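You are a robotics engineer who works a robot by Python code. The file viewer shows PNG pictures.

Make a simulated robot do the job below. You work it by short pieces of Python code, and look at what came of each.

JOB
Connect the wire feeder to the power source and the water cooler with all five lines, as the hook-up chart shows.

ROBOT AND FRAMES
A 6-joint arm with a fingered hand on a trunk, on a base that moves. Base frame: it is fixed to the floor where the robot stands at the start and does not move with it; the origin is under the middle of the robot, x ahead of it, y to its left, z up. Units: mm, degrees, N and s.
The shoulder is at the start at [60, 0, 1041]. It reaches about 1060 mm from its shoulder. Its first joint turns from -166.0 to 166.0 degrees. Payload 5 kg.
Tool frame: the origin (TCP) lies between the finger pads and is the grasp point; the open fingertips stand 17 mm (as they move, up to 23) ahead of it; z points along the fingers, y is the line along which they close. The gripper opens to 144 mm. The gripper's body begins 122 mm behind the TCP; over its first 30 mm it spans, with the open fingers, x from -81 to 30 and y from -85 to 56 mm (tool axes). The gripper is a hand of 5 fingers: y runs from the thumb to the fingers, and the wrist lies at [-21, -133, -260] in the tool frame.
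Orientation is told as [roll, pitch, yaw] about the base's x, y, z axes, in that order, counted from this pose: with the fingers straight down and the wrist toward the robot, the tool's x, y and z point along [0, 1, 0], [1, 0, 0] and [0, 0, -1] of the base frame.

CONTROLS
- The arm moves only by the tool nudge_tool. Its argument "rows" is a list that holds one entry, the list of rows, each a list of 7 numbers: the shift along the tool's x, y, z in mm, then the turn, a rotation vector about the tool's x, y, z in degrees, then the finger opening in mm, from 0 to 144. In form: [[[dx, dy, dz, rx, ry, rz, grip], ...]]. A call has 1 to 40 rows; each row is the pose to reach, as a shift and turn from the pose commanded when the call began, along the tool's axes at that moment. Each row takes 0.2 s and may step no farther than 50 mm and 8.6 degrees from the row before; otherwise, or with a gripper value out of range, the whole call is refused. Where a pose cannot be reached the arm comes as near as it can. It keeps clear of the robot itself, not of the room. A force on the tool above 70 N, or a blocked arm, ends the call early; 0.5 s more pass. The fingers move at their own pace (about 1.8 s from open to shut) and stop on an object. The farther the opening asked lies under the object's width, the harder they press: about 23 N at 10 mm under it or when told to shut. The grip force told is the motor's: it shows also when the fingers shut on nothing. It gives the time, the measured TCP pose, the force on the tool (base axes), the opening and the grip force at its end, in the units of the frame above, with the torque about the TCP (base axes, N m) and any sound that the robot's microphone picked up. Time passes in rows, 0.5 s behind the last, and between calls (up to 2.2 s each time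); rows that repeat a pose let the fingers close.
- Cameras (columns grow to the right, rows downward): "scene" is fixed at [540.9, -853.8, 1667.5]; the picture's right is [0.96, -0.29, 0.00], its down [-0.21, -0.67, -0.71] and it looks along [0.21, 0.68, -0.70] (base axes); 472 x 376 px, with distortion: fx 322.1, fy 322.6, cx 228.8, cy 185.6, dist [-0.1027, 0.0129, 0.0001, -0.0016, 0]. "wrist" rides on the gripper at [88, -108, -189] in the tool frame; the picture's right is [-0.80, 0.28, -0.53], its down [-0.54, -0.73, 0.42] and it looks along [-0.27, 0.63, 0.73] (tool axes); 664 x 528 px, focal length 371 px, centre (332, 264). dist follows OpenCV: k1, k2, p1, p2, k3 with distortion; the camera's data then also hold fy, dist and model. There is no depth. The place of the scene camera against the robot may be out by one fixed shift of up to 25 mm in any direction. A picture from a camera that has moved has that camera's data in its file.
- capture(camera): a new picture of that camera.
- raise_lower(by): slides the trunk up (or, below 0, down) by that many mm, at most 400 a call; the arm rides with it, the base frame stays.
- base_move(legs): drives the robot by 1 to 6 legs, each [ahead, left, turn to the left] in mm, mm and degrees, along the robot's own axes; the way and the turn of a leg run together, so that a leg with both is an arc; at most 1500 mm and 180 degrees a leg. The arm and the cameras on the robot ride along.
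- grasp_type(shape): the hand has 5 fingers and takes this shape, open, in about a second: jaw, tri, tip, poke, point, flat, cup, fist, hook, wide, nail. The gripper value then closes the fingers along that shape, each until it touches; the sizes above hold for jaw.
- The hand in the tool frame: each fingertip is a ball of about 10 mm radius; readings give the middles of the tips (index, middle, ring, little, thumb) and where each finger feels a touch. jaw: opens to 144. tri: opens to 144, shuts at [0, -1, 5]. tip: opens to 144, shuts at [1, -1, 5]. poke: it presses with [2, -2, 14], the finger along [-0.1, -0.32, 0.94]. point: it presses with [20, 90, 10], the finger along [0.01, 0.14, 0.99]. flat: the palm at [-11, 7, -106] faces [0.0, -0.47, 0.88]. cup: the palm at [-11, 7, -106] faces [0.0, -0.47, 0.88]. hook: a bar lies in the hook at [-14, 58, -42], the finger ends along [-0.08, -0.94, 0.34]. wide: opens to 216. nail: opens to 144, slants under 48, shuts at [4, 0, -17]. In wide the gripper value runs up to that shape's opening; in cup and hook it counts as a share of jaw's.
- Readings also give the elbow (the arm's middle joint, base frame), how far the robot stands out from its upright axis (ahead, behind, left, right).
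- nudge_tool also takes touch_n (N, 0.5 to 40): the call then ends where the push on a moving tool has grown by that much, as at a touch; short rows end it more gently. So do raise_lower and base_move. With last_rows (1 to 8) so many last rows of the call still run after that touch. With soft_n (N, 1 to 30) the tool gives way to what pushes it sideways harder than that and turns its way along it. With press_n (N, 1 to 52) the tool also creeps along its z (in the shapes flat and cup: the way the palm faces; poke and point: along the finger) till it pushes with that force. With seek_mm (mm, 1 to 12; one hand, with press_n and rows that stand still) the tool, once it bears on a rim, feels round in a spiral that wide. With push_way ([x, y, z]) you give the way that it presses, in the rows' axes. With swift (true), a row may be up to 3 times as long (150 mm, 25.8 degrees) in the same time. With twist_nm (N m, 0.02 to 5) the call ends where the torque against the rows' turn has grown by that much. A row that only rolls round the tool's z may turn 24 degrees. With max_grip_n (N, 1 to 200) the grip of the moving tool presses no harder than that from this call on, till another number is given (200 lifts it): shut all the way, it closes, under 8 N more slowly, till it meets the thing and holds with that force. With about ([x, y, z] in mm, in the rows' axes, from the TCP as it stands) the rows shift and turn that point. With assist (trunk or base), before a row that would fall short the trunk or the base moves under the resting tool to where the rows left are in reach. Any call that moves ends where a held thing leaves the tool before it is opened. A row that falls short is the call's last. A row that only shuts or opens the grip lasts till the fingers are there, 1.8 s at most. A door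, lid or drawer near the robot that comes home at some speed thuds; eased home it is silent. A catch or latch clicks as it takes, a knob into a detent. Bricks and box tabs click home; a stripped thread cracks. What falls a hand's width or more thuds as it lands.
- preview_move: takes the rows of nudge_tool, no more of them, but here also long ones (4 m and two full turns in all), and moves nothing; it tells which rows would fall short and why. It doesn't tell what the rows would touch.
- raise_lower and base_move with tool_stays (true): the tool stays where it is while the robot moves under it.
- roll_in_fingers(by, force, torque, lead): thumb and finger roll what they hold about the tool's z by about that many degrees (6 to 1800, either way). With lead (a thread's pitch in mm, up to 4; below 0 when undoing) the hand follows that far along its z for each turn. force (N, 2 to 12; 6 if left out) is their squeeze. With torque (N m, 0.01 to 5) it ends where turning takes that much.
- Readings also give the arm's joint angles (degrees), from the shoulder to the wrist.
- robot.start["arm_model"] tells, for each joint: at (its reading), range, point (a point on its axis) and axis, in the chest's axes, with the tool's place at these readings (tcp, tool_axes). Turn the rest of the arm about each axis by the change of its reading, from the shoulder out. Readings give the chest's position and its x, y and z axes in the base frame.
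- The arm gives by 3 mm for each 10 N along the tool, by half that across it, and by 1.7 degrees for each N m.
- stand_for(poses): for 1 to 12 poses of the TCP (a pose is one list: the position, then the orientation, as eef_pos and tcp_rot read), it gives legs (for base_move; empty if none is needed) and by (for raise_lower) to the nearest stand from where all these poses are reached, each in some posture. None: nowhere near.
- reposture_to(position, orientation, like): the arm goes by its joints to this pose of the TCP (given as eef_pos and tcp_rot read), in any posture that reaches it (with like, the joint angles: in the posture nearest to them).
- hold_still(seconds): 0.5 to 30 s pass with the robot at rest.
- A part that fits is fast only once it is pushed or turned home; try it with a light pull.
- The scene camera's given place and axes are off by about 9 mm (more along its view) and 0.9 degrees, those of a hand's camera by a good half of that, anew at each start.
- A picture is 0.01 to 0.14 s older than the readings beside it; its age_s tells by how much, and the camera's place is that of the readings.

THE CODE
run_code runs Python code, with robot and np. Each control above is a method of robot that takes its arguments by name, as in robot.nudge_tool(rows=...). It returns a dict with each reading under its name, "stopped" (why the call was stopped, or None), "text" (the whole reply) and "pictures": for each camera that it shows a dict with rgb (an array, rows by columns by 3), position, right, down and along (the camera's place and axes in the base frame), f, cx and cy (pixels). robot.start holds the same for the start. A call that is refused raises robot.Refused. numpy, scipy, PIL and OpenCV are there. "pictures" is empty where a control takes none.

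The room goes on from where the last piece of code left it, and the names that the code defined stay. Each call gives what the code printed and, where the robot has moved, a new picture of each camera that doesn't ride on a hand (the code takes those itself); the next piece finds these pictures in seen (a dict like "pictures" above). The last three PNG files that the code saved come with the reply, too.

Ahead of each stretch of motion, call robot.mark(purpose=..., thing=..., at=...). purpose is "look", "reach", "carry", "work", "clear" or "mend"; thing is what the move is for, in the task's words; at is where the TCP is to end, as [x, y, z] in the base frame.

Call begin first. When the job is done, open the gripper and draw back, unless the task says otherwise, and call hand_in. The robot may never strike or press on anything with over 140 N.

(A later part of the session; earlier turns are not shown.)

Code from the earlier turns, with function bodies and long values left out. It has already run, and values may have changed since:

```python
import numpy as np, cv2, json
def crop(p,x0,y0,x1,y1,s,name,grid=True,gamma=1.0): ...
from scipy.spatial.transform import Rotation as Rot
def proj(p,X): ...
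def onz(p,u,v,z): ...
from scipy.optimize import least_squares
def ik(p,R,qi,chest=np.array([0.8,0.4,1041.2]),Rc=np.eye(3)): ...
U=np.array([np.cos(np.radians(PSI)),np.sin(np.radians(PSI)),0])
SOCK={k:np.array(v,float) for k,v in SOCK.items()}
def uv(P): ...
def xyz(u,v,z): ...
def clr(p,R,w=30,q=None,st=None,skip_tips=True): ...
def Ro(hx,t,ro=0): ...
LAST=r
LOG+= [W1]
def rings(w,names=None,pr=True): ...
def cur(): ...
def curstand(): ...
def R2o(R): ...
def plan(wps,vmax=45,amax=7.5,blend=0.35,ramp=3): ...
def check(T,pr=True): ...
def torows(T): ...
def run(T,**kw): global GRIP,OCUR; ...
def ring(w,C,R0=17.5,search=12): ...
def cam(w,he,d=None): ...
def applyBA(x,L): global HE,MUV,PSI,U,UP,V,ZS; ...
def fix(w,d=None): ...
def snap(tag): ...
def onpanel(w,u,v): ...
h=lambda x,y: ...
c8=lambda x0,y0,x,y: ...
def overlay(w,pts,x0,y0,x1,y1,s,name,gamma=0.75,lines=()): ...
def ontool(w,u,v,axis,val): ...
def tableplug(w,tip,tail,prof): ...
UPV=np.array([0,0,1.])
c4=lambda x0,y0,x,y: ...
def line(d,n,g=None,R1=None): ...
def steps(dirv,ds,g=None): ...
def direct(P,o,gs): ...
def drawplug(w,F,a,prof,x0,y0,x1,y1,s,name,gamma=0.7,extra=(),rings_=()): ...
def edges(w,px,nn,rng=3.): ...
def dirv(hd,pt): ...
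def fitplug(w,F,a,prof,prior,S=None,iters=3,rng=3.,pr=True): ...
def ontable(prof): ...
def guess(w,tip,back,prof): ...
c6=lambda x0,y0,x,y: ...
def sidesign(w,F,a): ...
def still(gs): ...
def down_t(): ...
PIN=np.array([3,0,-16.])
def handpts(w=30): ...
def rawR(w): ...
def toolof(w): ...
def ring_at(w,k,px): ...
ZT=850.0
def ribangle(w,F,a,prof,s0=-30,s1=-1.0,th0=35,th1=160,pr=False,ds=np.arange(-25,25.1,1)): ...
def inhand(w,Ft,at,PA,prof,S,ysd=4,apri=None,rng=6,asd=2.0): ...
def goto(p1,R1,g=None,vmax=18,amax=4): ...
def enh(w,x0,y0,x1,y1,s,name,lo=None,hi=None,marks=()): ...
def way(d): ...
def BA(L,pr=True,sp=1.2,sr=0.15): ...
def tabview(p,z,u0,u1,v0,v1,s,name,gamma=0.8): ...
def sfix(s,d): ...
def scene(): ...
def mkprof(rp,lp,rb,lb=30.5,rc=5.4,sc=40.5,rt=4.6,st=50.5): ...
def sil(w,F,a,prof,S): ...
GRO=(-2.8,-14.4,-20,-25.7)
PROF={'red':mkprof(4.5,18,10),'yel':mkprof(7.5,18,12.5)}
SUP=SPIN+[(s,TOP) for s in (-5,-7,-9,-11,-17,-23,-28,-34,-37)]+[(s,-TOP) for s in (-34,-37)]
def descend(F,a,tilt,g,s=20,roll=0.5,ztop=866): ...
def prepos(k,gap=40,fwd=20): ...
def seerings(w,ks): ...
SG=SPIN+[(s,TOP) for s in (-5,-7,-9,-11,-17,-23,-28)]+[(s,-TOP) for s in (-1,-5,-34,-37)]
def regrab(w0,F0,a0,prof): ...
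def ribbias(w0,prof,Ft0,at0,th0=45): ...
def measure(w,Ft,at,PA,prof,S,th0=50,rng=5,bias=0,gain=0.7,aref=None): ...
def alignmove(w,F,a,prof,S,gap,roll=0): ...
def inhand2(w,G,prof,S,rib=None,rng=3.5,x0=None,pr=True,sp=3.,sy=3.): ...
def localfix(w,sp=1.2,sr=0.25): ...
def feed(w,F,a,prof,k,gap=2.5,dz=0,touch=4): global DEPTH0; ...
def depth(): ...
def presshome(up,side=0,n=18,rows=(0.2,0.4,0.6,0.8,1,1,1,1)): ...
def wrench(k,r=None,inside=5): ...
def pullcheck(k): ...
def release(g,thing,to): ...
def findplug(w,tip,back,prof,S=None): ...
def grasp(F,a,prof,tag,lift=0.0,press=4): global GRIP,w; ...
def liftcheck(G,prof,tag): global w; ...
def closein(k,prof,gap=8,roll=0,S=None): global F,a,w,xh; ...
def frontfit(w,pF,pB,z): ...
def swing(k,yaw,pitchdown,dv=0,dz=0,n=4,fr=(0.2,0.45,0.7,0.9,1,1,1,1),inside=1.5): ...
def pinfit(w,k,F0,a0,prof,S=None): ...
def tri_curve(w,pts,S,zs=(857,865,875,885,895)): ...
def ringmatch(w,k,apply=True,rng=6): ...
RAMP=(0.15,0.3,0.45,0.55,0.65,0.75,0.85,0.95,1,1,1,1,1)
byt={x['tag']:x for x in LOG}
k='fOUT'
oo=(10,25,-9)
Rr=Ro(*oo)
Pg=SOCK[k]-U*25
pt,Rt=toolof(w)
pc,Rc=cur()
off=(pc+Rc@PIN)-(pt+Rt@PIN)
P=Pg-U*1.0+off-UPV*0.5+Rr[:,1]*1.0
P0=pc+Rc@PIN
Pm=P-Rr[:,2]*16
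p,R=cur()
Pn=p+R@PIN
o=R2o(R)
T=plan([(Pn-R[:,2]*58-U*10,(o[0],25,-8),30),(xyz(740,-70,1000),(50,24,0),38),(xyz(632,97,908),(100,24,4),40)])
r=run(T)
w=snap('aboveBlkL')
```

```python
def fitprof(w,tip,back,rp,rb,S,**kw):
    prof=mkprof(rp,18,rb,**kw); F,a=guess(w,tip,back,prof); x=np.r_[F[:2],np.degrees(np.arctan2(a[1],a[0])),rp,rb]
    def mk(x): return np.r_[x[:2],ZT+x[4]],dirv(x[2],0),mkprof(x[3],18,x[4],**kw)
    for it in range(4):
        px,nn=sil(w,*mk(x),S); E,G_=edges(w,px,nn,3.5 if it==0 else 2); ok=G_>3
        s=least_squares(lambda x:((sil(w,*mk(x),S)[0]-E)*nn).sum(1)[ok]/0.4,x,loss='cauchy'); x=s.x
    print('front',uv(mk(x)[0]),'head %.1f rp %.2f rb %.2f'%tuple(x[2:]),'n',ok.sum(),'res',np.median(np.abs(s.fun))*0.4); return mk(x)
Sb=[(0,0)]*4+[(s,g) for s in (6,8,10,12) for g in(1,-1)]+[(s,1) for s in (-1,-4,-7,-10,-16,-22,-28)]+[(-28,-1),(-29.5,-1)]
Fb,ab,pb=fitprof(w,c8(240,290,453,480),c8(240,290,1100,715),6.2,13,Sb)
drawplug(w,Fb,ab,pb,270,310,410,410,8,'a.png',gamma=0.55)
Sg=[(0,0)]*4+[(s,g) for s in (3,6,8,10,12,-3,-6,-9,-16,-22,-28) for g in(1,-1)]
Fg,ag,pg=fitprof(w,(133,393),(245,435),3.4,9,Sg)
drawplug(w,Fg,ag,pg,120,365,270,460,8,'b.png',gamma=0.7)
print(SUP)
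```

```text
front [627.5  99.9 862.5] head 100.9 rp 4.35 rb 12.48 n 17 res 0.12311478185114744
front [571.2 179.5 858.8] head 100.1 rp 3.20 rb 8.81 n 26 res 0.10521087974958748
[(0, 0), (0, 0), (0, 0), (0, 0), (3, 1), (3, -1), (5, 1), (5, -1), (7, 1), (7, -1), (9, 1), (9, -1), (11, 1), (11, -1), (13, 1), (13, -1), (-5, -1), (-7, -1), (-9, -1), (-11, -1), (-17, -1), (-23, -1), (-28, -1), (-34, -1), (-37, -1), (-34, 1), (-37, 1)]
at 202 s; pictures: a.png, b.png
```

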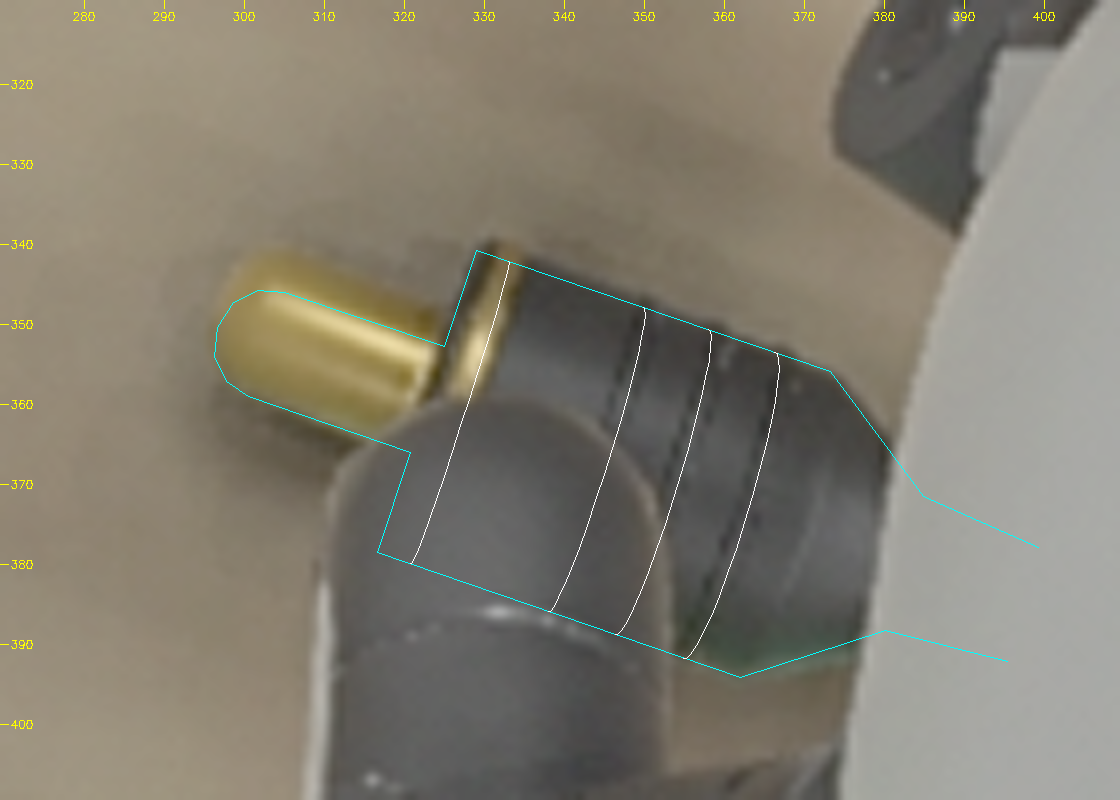

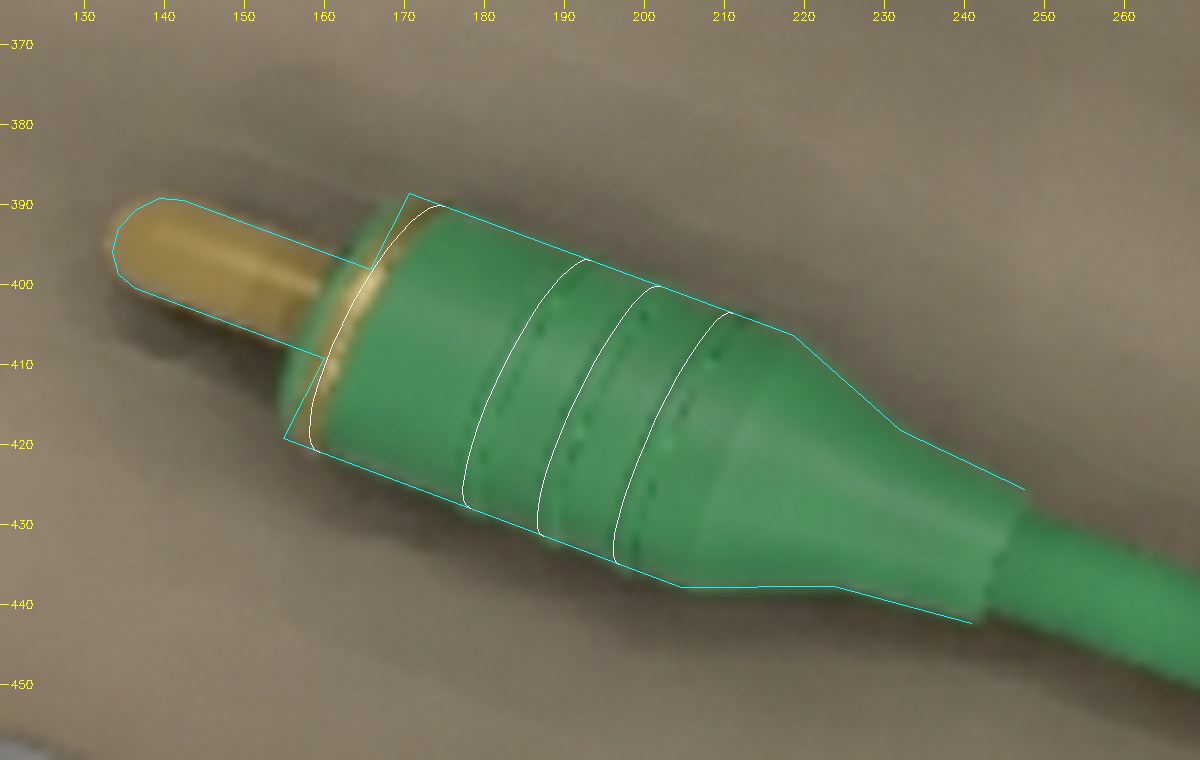

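```python
PROF['grn']=mkprof(3.2,18,8.9,rc=5.2,rt=4.6); PROF['blk']=mkprof(6.0,18,12.7,rc=6.8,rt=5.6); prof=PROF['blk']
GRN_L=(Fg.copy(),ag.copy())
F=Fb+U*0.4; F[2]=ZT+12.7; a=dirv(100.3,0)
robot.mark(purpose="reach",thing="black line, first plug",at=(F-20*a-Ro(100,24,4)@PIN).tolist())
r=descend(F,a,24,39,roll=3,ztop=868); print(r.get('touch'))
w=snap('downBlkL'); Sb2=[(0,0)]*4+[(s,-1) for s in (6,8,10,12)]+[(s,1) for s in (-1,-4,-7,-10,-28)]+[(s,-1) for s in (-1,-4,-7,-10,-16,-22,-28)]
F,a=fitplug(w,F,a,prof,ontable(prof),S=Sb2,rng=4); drawplug(w,F,a,prof,265,280,405,380,9,'a.png',gamma=0.55); p,R=toolof(w); print('pinch rel front',R.T@(p+R@PIN-F),uv(p+R@PIN))
```

```text
rows 5 maxstep 2 err 0.0 q5min 32 clear (14.0, 'table', 9) qend [-38. -24. 135.  -5.  32.  25.]
{'stopped': None, 'eef_pos': [602.6, 192.4, 851.9], 'tcp_rot': [23.8, 2.8, 10.3], 'ft_force': [0.1, -0.7, 0.0], 'moment': [-0.03, 0.02, 0.01], 'grip_width': 38.7, 'grasp_force': 0.0, 'joint angles': [-38.3, -23.9, 0.0, 135.3, -5.5, 32.4, 26.3]}
   extra {"joints allow a turn about the tool's z of": [210.0, 0.0]}
   pinch uv [627.7  80.5 867.7] o [100.3  23.8   2.8] aim [627.6  79.7 868. ] [100.3  24.    3. ]
{'stopped': "stopped in row 7: the force on the tool changed by as much as was asked; the commanded pose now lies on the row's line, as far along as the tool got", 'eef_pos': [603.0, 192.8, 845.5], 'tcp_rot': [24.0, 2.7, 10.2], 'ft_force': [0.2, -0.2, 1.6], 'moment': [-0.06, -0.03, 0.02], 'grip_width': 39.0, 'grasp_force': 0.1, 'joint angles': [-38.2, -23.5, 0.0, 135.8, -5.2, 31.3, 26.5]}
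   extra {'touch': [[-3.8, 22.5, -7.1], None, None, None, None], "joints allow a turn about the tool's z of": [210.0, 0.0], 'stopped in row 7': "the force on the tool changed by as much as was asked; the commanded pose now lies on the row's line, as far along as the tool got"}
   pinch uv [628.2  80.8 861.3] o [100.2  24.    2.7] aim [627.7  80.5 855.1] [100.3  23.8   2.8]
[[-3.8, 22.5, -7.1], None, None, None, None]
fit front [627.   99.5 862.7] head 109.0 pitch -0.0 n 16 med res px 0.42
pinch rel front [-17.9   1.5  -6.8] [628.4  80.3 861.6]
at 205 s; pictures: scene, a.png
```

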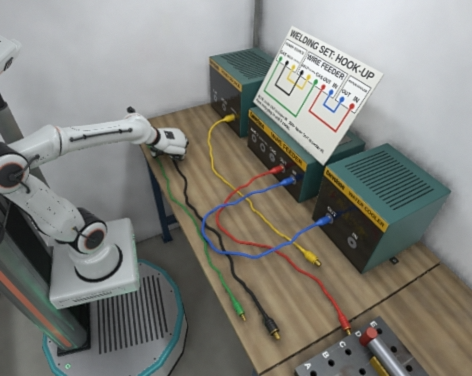

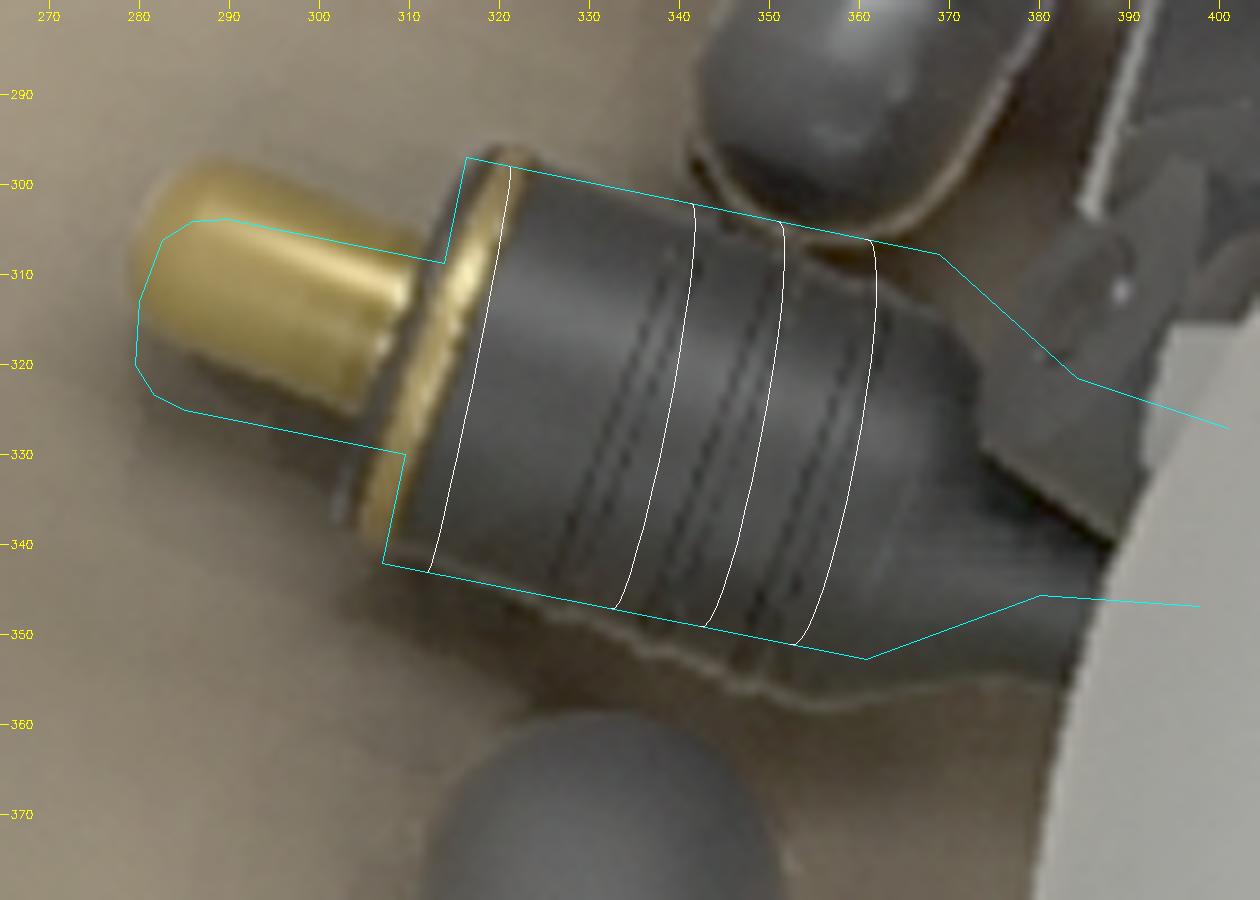

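```python
r=run(steps(UPV,[1.5],g=35)+steps(UPV,[1.5,1.5],g=0),max_grip_n=10); print(r['fingertips'])
w=snap('gripBlkL'); crop(w,265,280,405,380,9,'a.png',gamma=0.5)
print(GRO)
```

```text
{'stopped': None, 'eef_pos': [602.6, 192.5, 847.1], 'tcp_rot': [24.0, 2.7, 10.2], 'ft_force': [-0.9, 0.6, 0.2], 'moment': [0.01, -0.01, -0.01], 'grip_width': 20.3, 'grasp_force': 9.6, 'joint angles': [-38.4, -23.7, 0.0, 135.7, -5.4, 31.6, 26.7]}
   extra {'mean force': [0.04, -0.09, -0.04], 'touch': [[3.9, 12.1, -16.7], None, None, None, [3.5, -12.8, -18.0]], "joints allow a turn about the tool's z of": [210.0, 0.0]}
   pinch uv [627.7  80.5 862.9] o [100.2  24.    2.7] aim [628.2  80.8 862.8] [100.2  24.    2.7]
[[4.0, 20.4, -15.7], [-11.9, -5.5, -77.6], [-35.1, -9.7, -87.1], [-50.7, -9.9, -96.5], [3.1, -21.9, -17.0]]
(-2.8, -14.4, -20, -25.7)
at 207 s; pictures: scene, a.png
```

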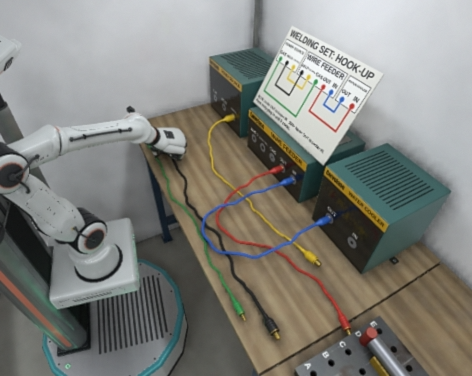

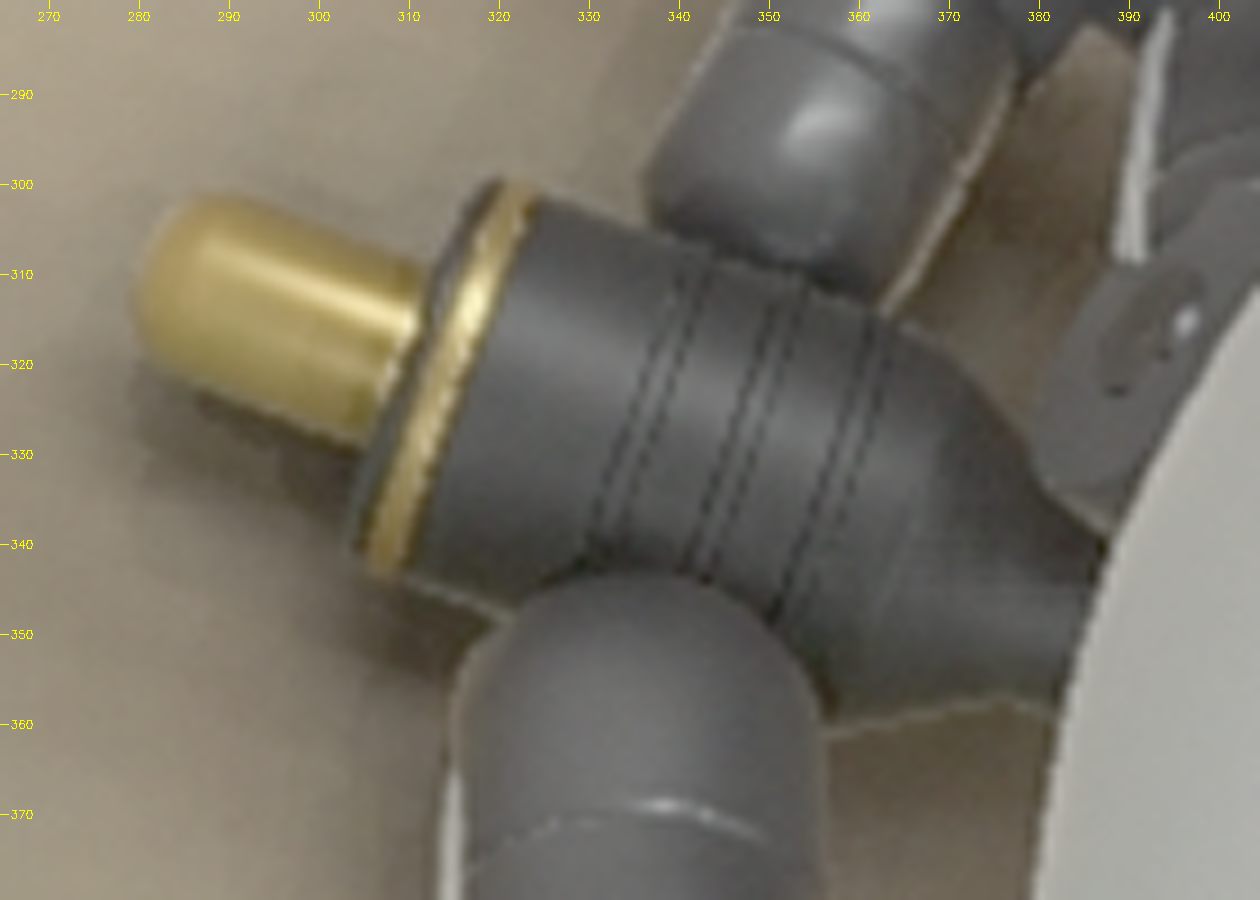

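```python
c9=lambda x,y:(265+x/9-.5,280+y/9-.5)
def manualG(w,ringc,tip,tail,prof):
    z=ZT+prof[5,1]; Rc_=onz(w,*ringc,z); a=onz(w,*tip,z)-onz(w,*tail,z); a/=np.linalg.norm(a); F=Rc_+2.8*a
    F,a=fitplug(w,F,a,prof,lambda F_,a_:np.r_[ontable(prof)(F_,a_),(F_-F)@a/0.3,np.cross(a,a_)[2]/0.02],S=SG[4:16]+[(-5,-1),(-7,-1),(-9,-1),(-5,1),(-7,1),(-1,-1)],rng=1.5,iters=1)
    p,R=toolof(w); Ft,at=R.T@(F-p),R.T@a; PA=Ft+at*((PIN-Ft)@at); print('tool F',Ft,'PA',PA,np.round(at,3).tolist(),'pinch at s',round((PA-Ft)@at,1))
    drawplug(w,F,a,prof,265,280,405,380,9,'a.png',gamma=0.5); print('rib',ribangle(w,F,a,prof,th0=45,pr=True)[:2]); return (Ft,at,PA)
G=manualG(w,c9(446.5,379),c9(137,272),c9(1080,630),prof); WG=w
k='psWELD'; oo=(10,26,25)
robot.mark(purpose="carry",thing="black line plug to power source WELD",at=(prepos(k)-Ro(*oo)@PIN).tolist())
liftcheck(G,prof,'BlkL')
T=plan([(xyz(640,115,935),(92,24,6),0),(xyz(730,215,975),(50,25,15),0),(prepos(k),oo,0)],vmax=35,amax=6.5); check(T)
for o in ((10,26,25),(10,24,25),(10,28,20),(10,26,30)):
    Rr=Ro(*o); pp=SOCK[k]-U*19-Rr@PIN; q,e=ik(pp,Rr,np.array([-40,40,0,50,-60,80,80.]),**curstand()); print(o,clr(pp,Rr,24,q,curstand()),np.round(q),round(e,1), 'cam',uv(pp+Rr@np.array([88,-108,-189.])))
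```

```text
fit front [626.2 100.8 862.7] head 98.3 pitch -0.0 n 17 med res px 0.34
tool F [21.6 -1.8 -8.1] PA [  3.2  -2.5 -16.3] [0.914, 0.032, 0.405] pinch at s -20.2
[0.18, 0.2, 0.24, 0.28, 0.33, 0.38, 0.45, 0.55, 0.66, 0.69, 0.63, 0.52, 0.43, 0.37, 0.29, 0.23, 0.19]
rib (2.0, np.float64(0.69))
{'stopped': None, 'eef_pos': [602.7, 192.0, 863.0], 'tcp_rot': [24.0, 2.7, 10.1], 'ft_force': [-0.1, 0.4, -1.4], 'moment': [0.06, 0.01, -0.02], 'grip_width': 20.0, 'grasp_force': 22.6, 'joint angles': [-38.1, -24.6, 0.0, 134.1, -6.0, 34.6, 25.6]}
   extra {'touch': [[3.6, 12.3, -16.2], None, None, None, [3.2, -13.4, -17.9]], "joints allow a turn about the tool's z of": [210.0, 0.0]}
   pinch uv [627.7  80.  878.8] o [100.1  24.    2.7] aim [627.7  80.5 879.9] [100.2  24.    2.7]
in hand: axial,lat,out,yaw,pitch [-1.   0.5 -0.3  0.4 -0.8] | head 97.9 pitch -0.9 res 0.53
rows 17 maxstep 11 err 0.0 q5min 36 clear (34.0, 'table', 9) qend [-50.  29.  65. -54.  96. 117.]
(10, 26, 25) (12.0, 'PS', 1) [-47.  40.   0.  48. -55. 102. 109.] 0.0 cam [ 911.6  201.1 1142.7]
(10, 24, 25) (11.0, 'PS', 5) [-46.  41.   0.  45. -56. 105. 105.] 0.0 cam [ 918.4  201.1 1142.5]
(10, 28, 20) (12.0, 'PS', 1) [-49.  41.   0.  46. -62. 105. 109.] 0.0 cam [ 904.9  220.3 1140.3]
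(10, 26, 30) (12.0, 'PS', 1) [-45.  36.   0.  53. -49.  96. 112.] 0.0 cam [ 911.6  181.8 1143.3]
at 209 s; pictures: scene, a.png, b.png
```

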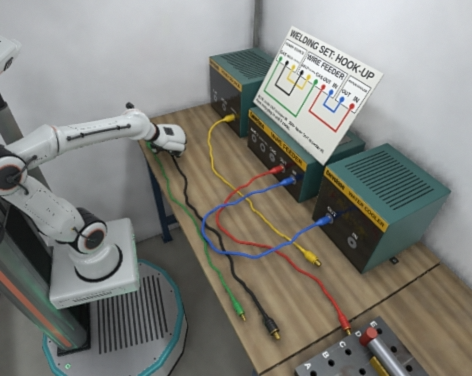

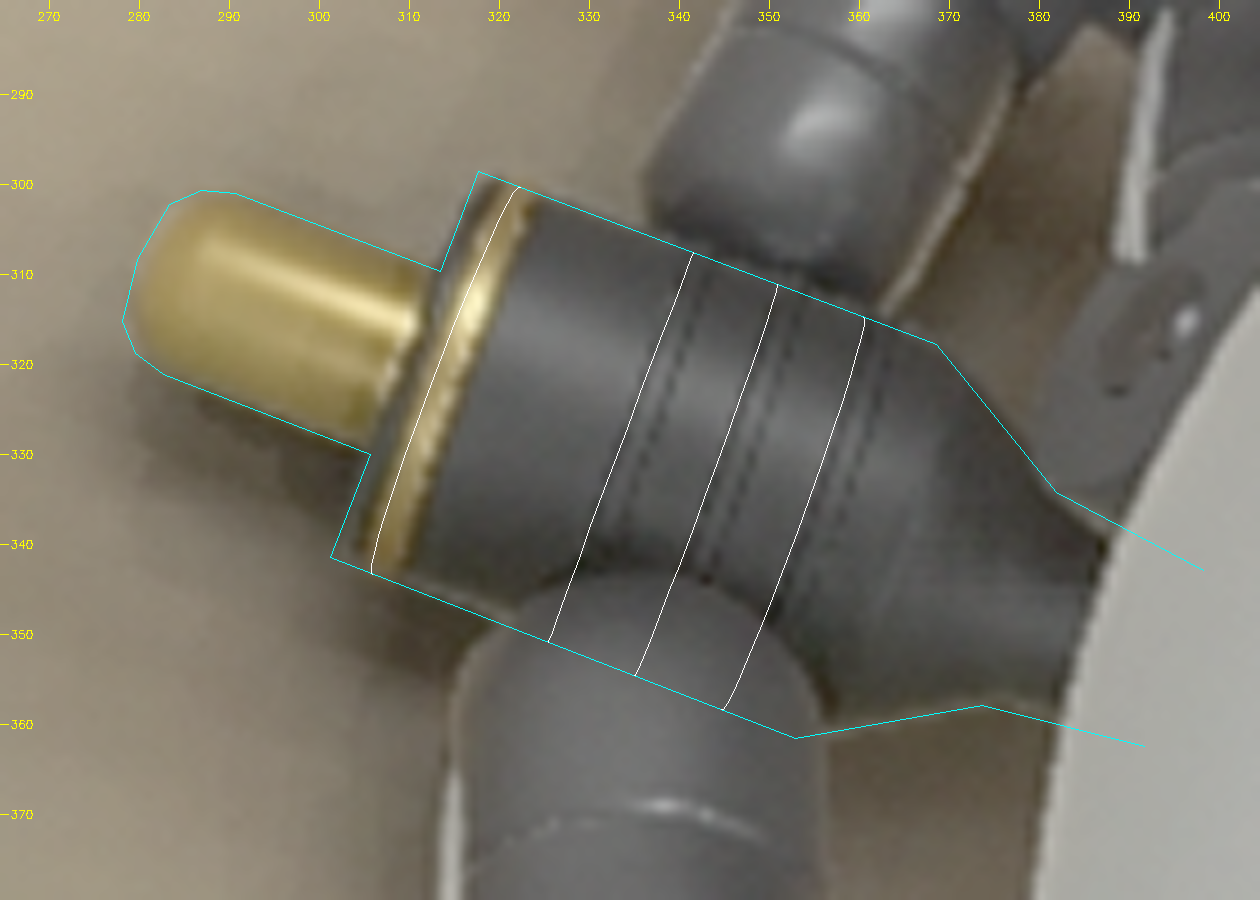

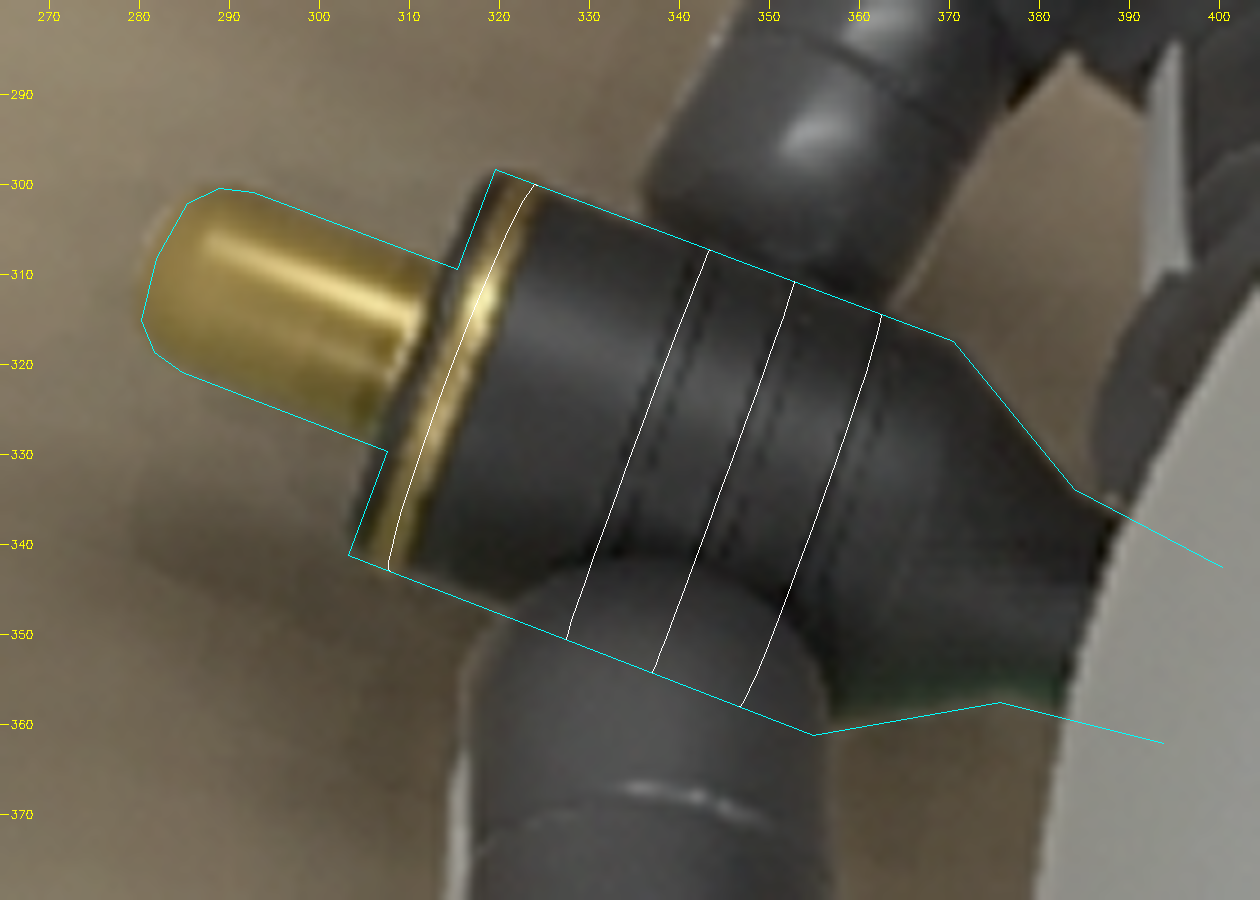

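```python
PROF['blk']=mkprof(6.0,17.8,12.5,rc=6.8,rt=5.6); prof=PROF['blk']
r=run(T); w=snap('pre'+k); seerings(w,['psWELD','psGAS'])
if w['rings']: localfix(w)
F,a,xh=inhand2(w,G,prof,SG); print('tip rel',uv(F+18*a-SOCK[k]),'rib',ribangle(w,F,a,prof,th0=45)[:2])
drawplug(w,F,a,prof,180,200,420,400,5,'a.png',rings_=[SOCK[k]])
```

```text
{'stopped': None, 'eef_pos': [808.7, 338.7, 910.0], 'tcp_rot': [25.9, 25.3, -79.6], 'ft_force': [0.3, -1.2, -1.8], 'moment': [0.03, -0.06, 0.15], 'grip_width': 19.5, 'grasp_force': 23.4, 'joint angles': [-50.0, 28.2, 0.0, 65.0, -53.3, 96.0, 116.8]}
   extra {'touch': [[2.5, 11.8, -16.7], None, None, None, [2.5, -13.5, -17.9]], "joints allow a turn about the tool's z of": [100.0, -100.0]}
   pinch uv [851.2 185.5 924.2] o [10.4 25.9 25.3] aim [852.1 184.7 922.3] [10. 26. 25.]
  psWELD [217.7 286.2] [930.1 184.2 921.1] R 17.24 rms 0.07 n 72
  psGAS [150.3 447.2] [930.1 274.8 921.2] R 17.24 rms 0.06 n 72
picture pose fix [0.24, 0.39, -0.03, 0.0, -0.04, 0.03] cost 3.1
in hand: axial,lat,out,yaw,pitch [-1.   0.4 -0.4 -3.6 -2.8] | head 12.3 pitch 0.0 res 0.31
tip rel [-40.    3.2   2.2] rib (4.0, np.float64(0.74))
at 213 s; pictures: scene, a.png
```

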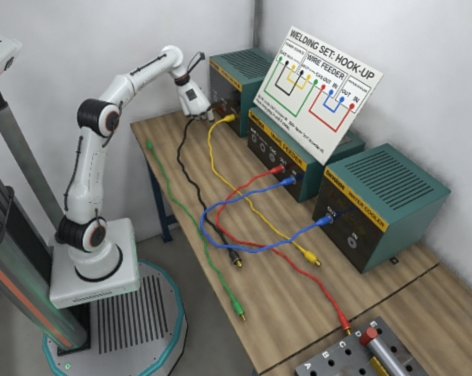

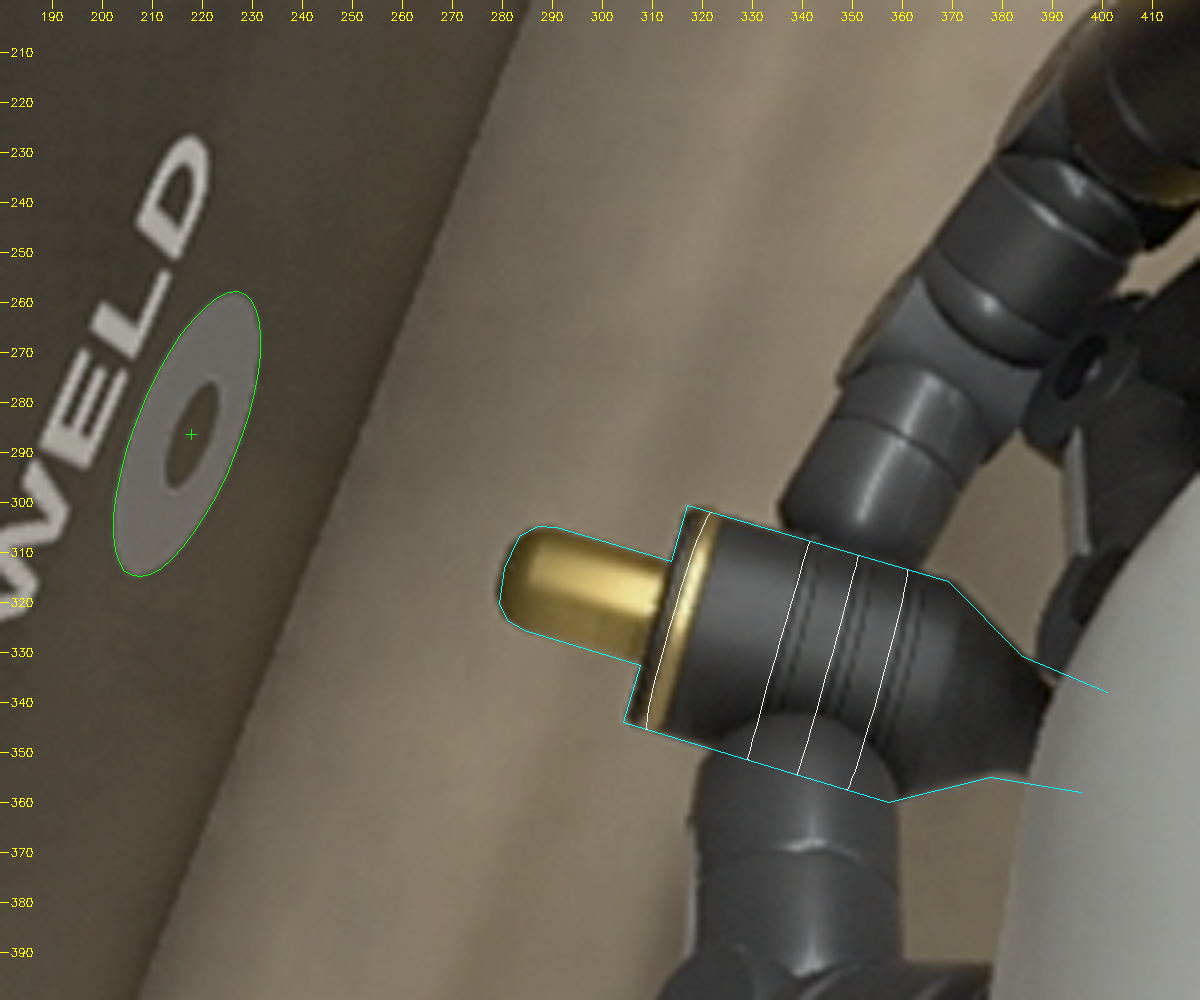

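```python
def hold(w,G,prof,S,x0=None,rng=3.5,bias=2.0):
    F,a,x=inhand2(w,G,prof,S,rng=rng,x0=x0,pr=False)
    de,sc,_=ribangle(w,F,a,prof,th0=45); C=F-16*a; d=C-w['position']; n=np.cross(a,d); n/=np.linalg.norm(n)
    if (proj(w,C+n)-proj(w,C))[1]>0: n=-n
    rib=Rot.from_rotvec(n*np.radians(de-bias)).apply(a); print('rib',de,sc)
    return inhand2(w,G,prof,S,rib=rib if sc>0.35 and abs(de)<15 else None,rng=2,x0=x)
def closein2(k,prof,gap=8,roll=0):
    global w,F,a,xh
    p1,R1=alignmove(w,F,a,prof,SOCK[k],gap,roll=roll); T=goto(p1,R1,amax=3); check(T); print('final clearance',clr(p1+U*(gap+20),R1,20))
    run(T); w=snap('at'+k); ringmatch(w,k)
    F,a,xh=hold(w,G,prof,SG[4:],x0=xh,rng=2.5); print('tip rel socket',uv(F+a*prof[0,0]-SOCK[k]))
    drawplug(w,F,a,prof,230,260,400,380,8,'b.png',rings_=[SOCK[k]])
F,a,xh=hold(w,G,prof,SG,xh)
closein2(k,prof)
```

```text
rib 4.0 0.74
in hand: axial,lat,out,yaw,pitch [-1.   0.4 -0.5 -4.2 -1.8] | head 12.4 pitch 1.2 res 0.30
tip now rel socket (u,v,z) [-40.3   3.3   3. ] turn 2.6
rows 3 maxstep 5 err 0.0 q5min 98 clear (32.0, 'PS', 20) qend [-48.  35.  54. -55. 102. 112.]
final clearance (10.0, 'PS', 1)
{'stopped': None, 'eef_pos': [839.5, 341.8, 907.4], 'tcp_rot': [24.3, 25.0, -82.8], 'ft_force': [-1.7, 0.1, -1.6], 'moment': [0.05, -0.09, 0.13], 'grip_width': 19.5, 'grasp_force': 23.3, 'joint angles': [-48.1, 35.5, 0.0, 53.5, -55.6, 103.2, 112.0]}
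   extra {'touch': [[4.3, 13.0, -16.8], None, None, None, [4.2, -13.0, -18.3]], "joints allow a turn about the tool's z of": [30.0, -100.0]}
   pinch uv [882.1 183.5 921.7] o [ 7.2 24.3 25. ] aim [883.3 183.8 921.9] [ 7.5 24.6 25.3]
ring match score 0.070 shift u 0.25 v -2.50
rib 3.0 0.73
in hand: axial,lat,out,yaw,pitch [ 0.1  0.4 -0.6 -4.4 -2.4] | head 10.4 pitch -0.7 res 0.46
tip rel socket [-8.2 -1.   1.3]
at 216 s; pictures: scene, b.png
```

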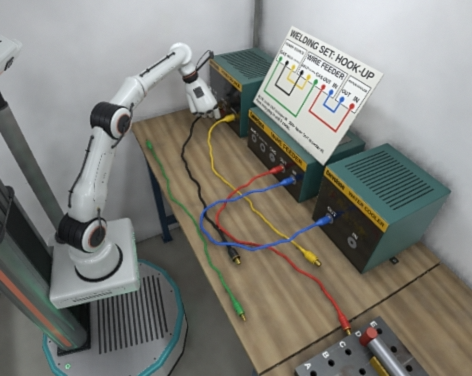

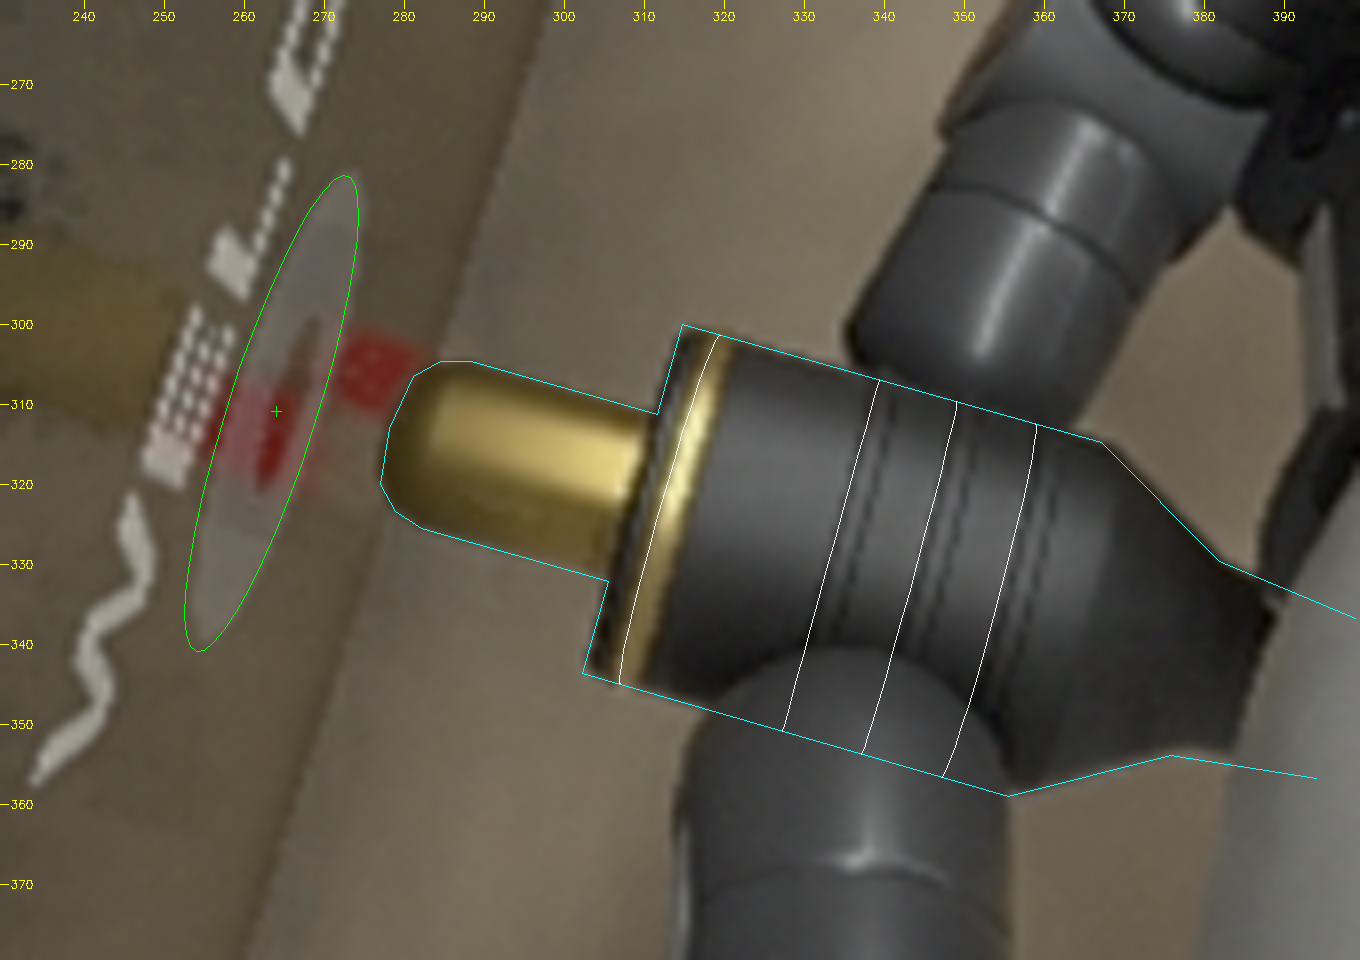

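```python
def feed2(k,prof,dz=0.0):
    global w
    pt,Rt=toolof(w); pc,Rc=cur(); off=(pc+Rc@PIN)-(pt+Rt@PIN); print('reading - picture',uv(off))
    r=feed(w,F,a,prof,k,touch=5,dz=dz-off[2]/2); wrench(k); w=snap('feed'+k); crop(w,230,260,400,380,8,'a.png',gamma=0.6); return r
robot.mark(purpose="work",thing="black line plug into power source WELD",at=(cur()[0]+U*26).tolist())
r=feed2(k,prof)
```

```text
reading - picture [-1.5  1.5 -0.7]
tip now rel socket (u,v,z) [-8.2 -1.   0.9] turn 0.8
{'stopped': "stopped in row 8: the force on the tool changed by as much as was asked; the commanded pose now lies on the row's line, as far along as the tool got", 'eef_pos': [852.4, 345.9, 907.5], 'tcp_rot': [25.2, 25.2, -82.9], 'ft_force': [-2.3, -3.0, 0.0], 'moment': [0.04, -0.1, 0.07], 'grip_width': 19.6, 'grasp_force': 23.1, 'joint angles': [-47.7, 37.5, 0.0, 50.7, -55.9, 103.3, 111.9]}
   extra {'touch': [[3.3, 12.6, -16.8], None, None, None, [5.5, -12.4, -18.2]], "joints allow a turn about the tool's z of": [30.0, -100.0], 'stopped in row 8': "the force on the tool changed by as much as was asked; the commanded pose now lies on the row's line, as far along as the tool got"}
   pinch uv [895.3 185.2 921.8] o [ 7.1 25.2 25.2] aim [908.9 184.7 920.3] [ 7.2 25.1 25. ]
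depth 4.9
F uvz [-2.8 -2.6  0. ] M about hole uvz (N mm) [-16. -64. 180.]
at 218 s; pictures: scene, a.png
```

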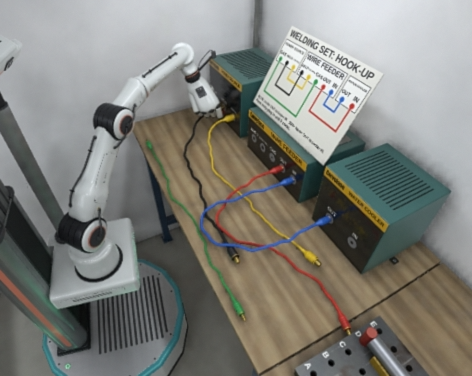

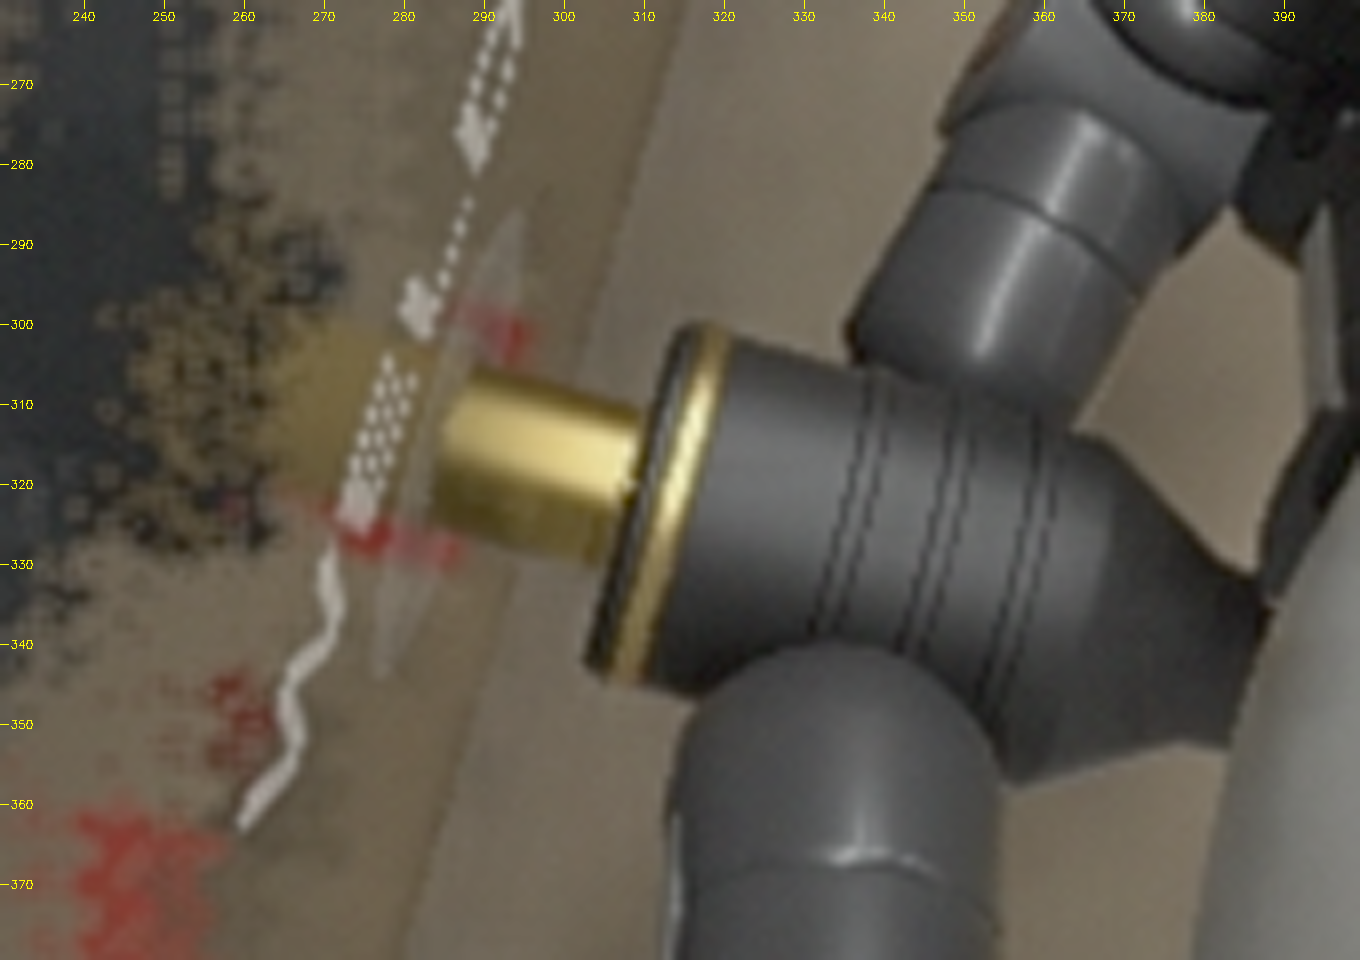

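```python
r=presshome(4,1.0,n=22,rows=RAMP); wrench(k); w=snap('home'+k); crop(w,230,260,400,380,8,'a.png',gamma=0.6)
```

```text
{'stopped': None, 'eef_pos': [866.1, 349.2, 910.8], 'tcp_rot': [25.0, 25.3, -84.0], 'ft_force': [-15.5, -6.9, -2.4], 'moment': [0.04, -0.24, -0.51], 'grip_width': 20.6, 'grasp_force': 23.1, 'joint angles': [-47.0, 41.8, 0.0, 43.1, -57.8, 107.6, 108.8]}
   extra {'mean force': [-16.81, -8.8, -2.06], 'touch': [[3.2, 14.9, -17.2], None, None, None, [1.0, -11.1, -18.3]], "joints allow a turn about the tool's z of": [10.0, -100.0]}
moved [14.1  0.9  3.3] force uvz [-16.5  -4.1  -2.4] depth 18.9 heard None
F uvz [-16.5  -4.1  -2.4] M about hole uvz (N mm) [ -69. -105. -293.]
at 221 s; pictures: scene, a.png
```

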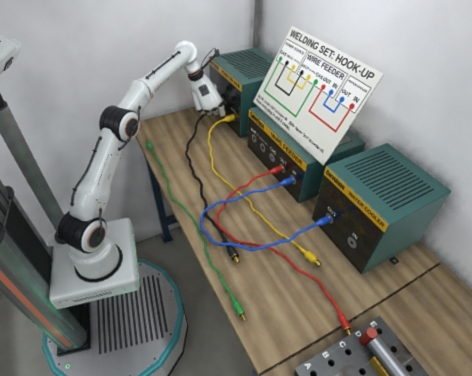

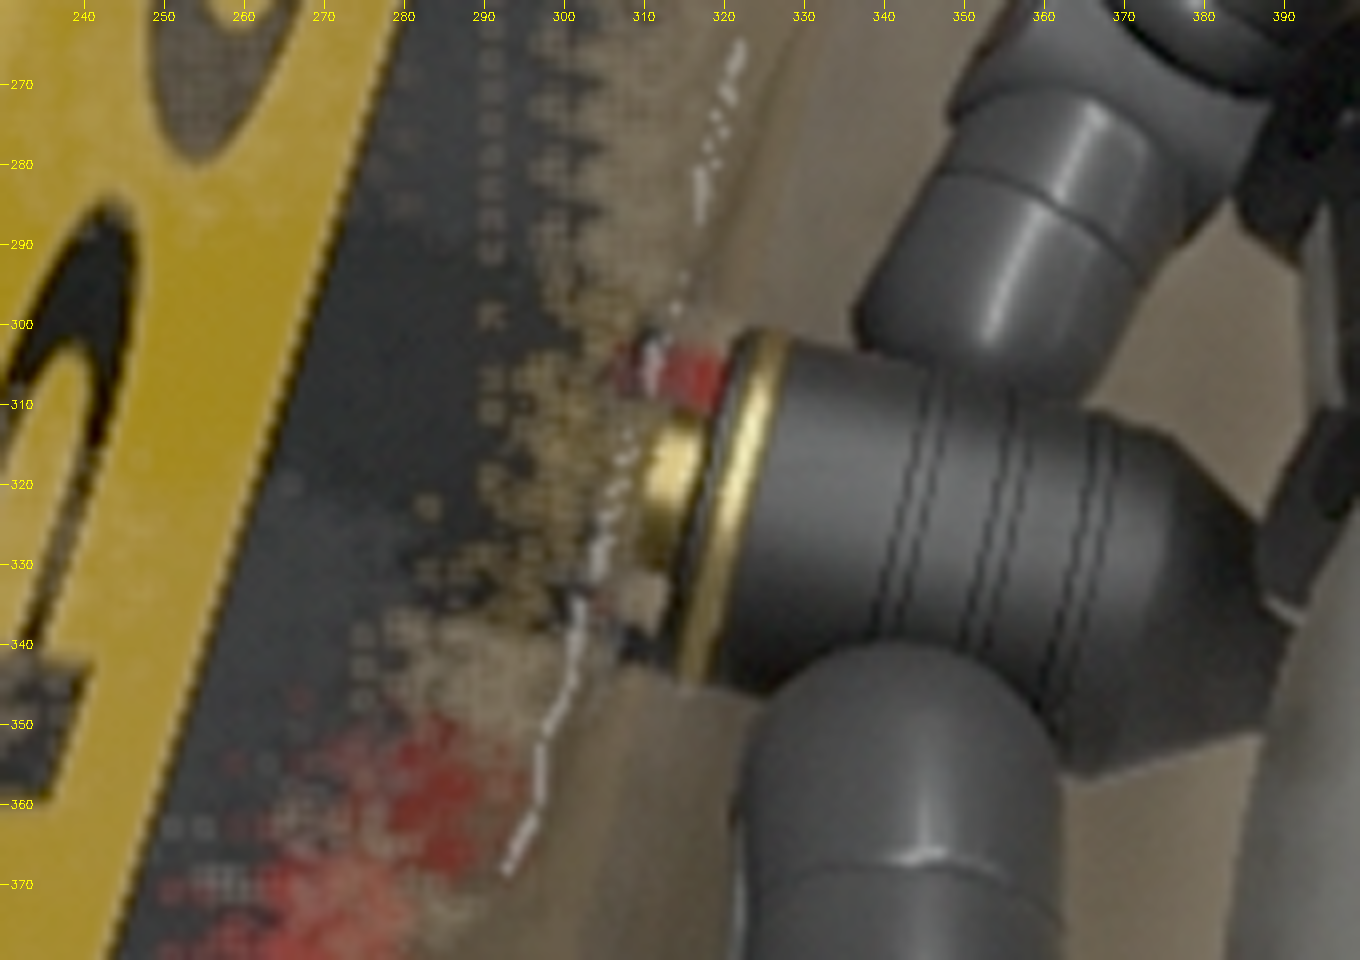

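```python
crop(w,270,120,500,400,4,'a.png',gamma=0.55); print(LAST['fingertips'],LAST['touch'])
p,R=toolof(w); 
for s in (0,15,30.5,40.5,50.5,80): print(s, R.T@(SOCK['psCTRL']-U*s-p))
crop(byt['atpsWELD'] if 'atpsWELD' in byt else LOG[-3],270,120,500,400,4,'b.png',gamma=0.55)
```

```text
[[3.4, 21.5, -16.0], [-12.1, -2.8, -84.1], [-35.5, -7.3, -92.3], [-52.8, -7.4, -99.9], [0.5, -18.9, -19.2]] [[3.2, 14.9, -17.2], None, None, None, [1.0, -11.1, -18.3]]
0 [ 41.8  81.9 -37.6]
15 [ 28.4  82.9 -44.4]
30.5 [ 14.6  83.9 -51.3]
40.5 [  5.7  84.5 -55.8]
50.5 [ -3.2  85.2 -60.3]
80 [-29.5  87.1 -73.5]
at 221 s; pictures: a.png, b.png
```

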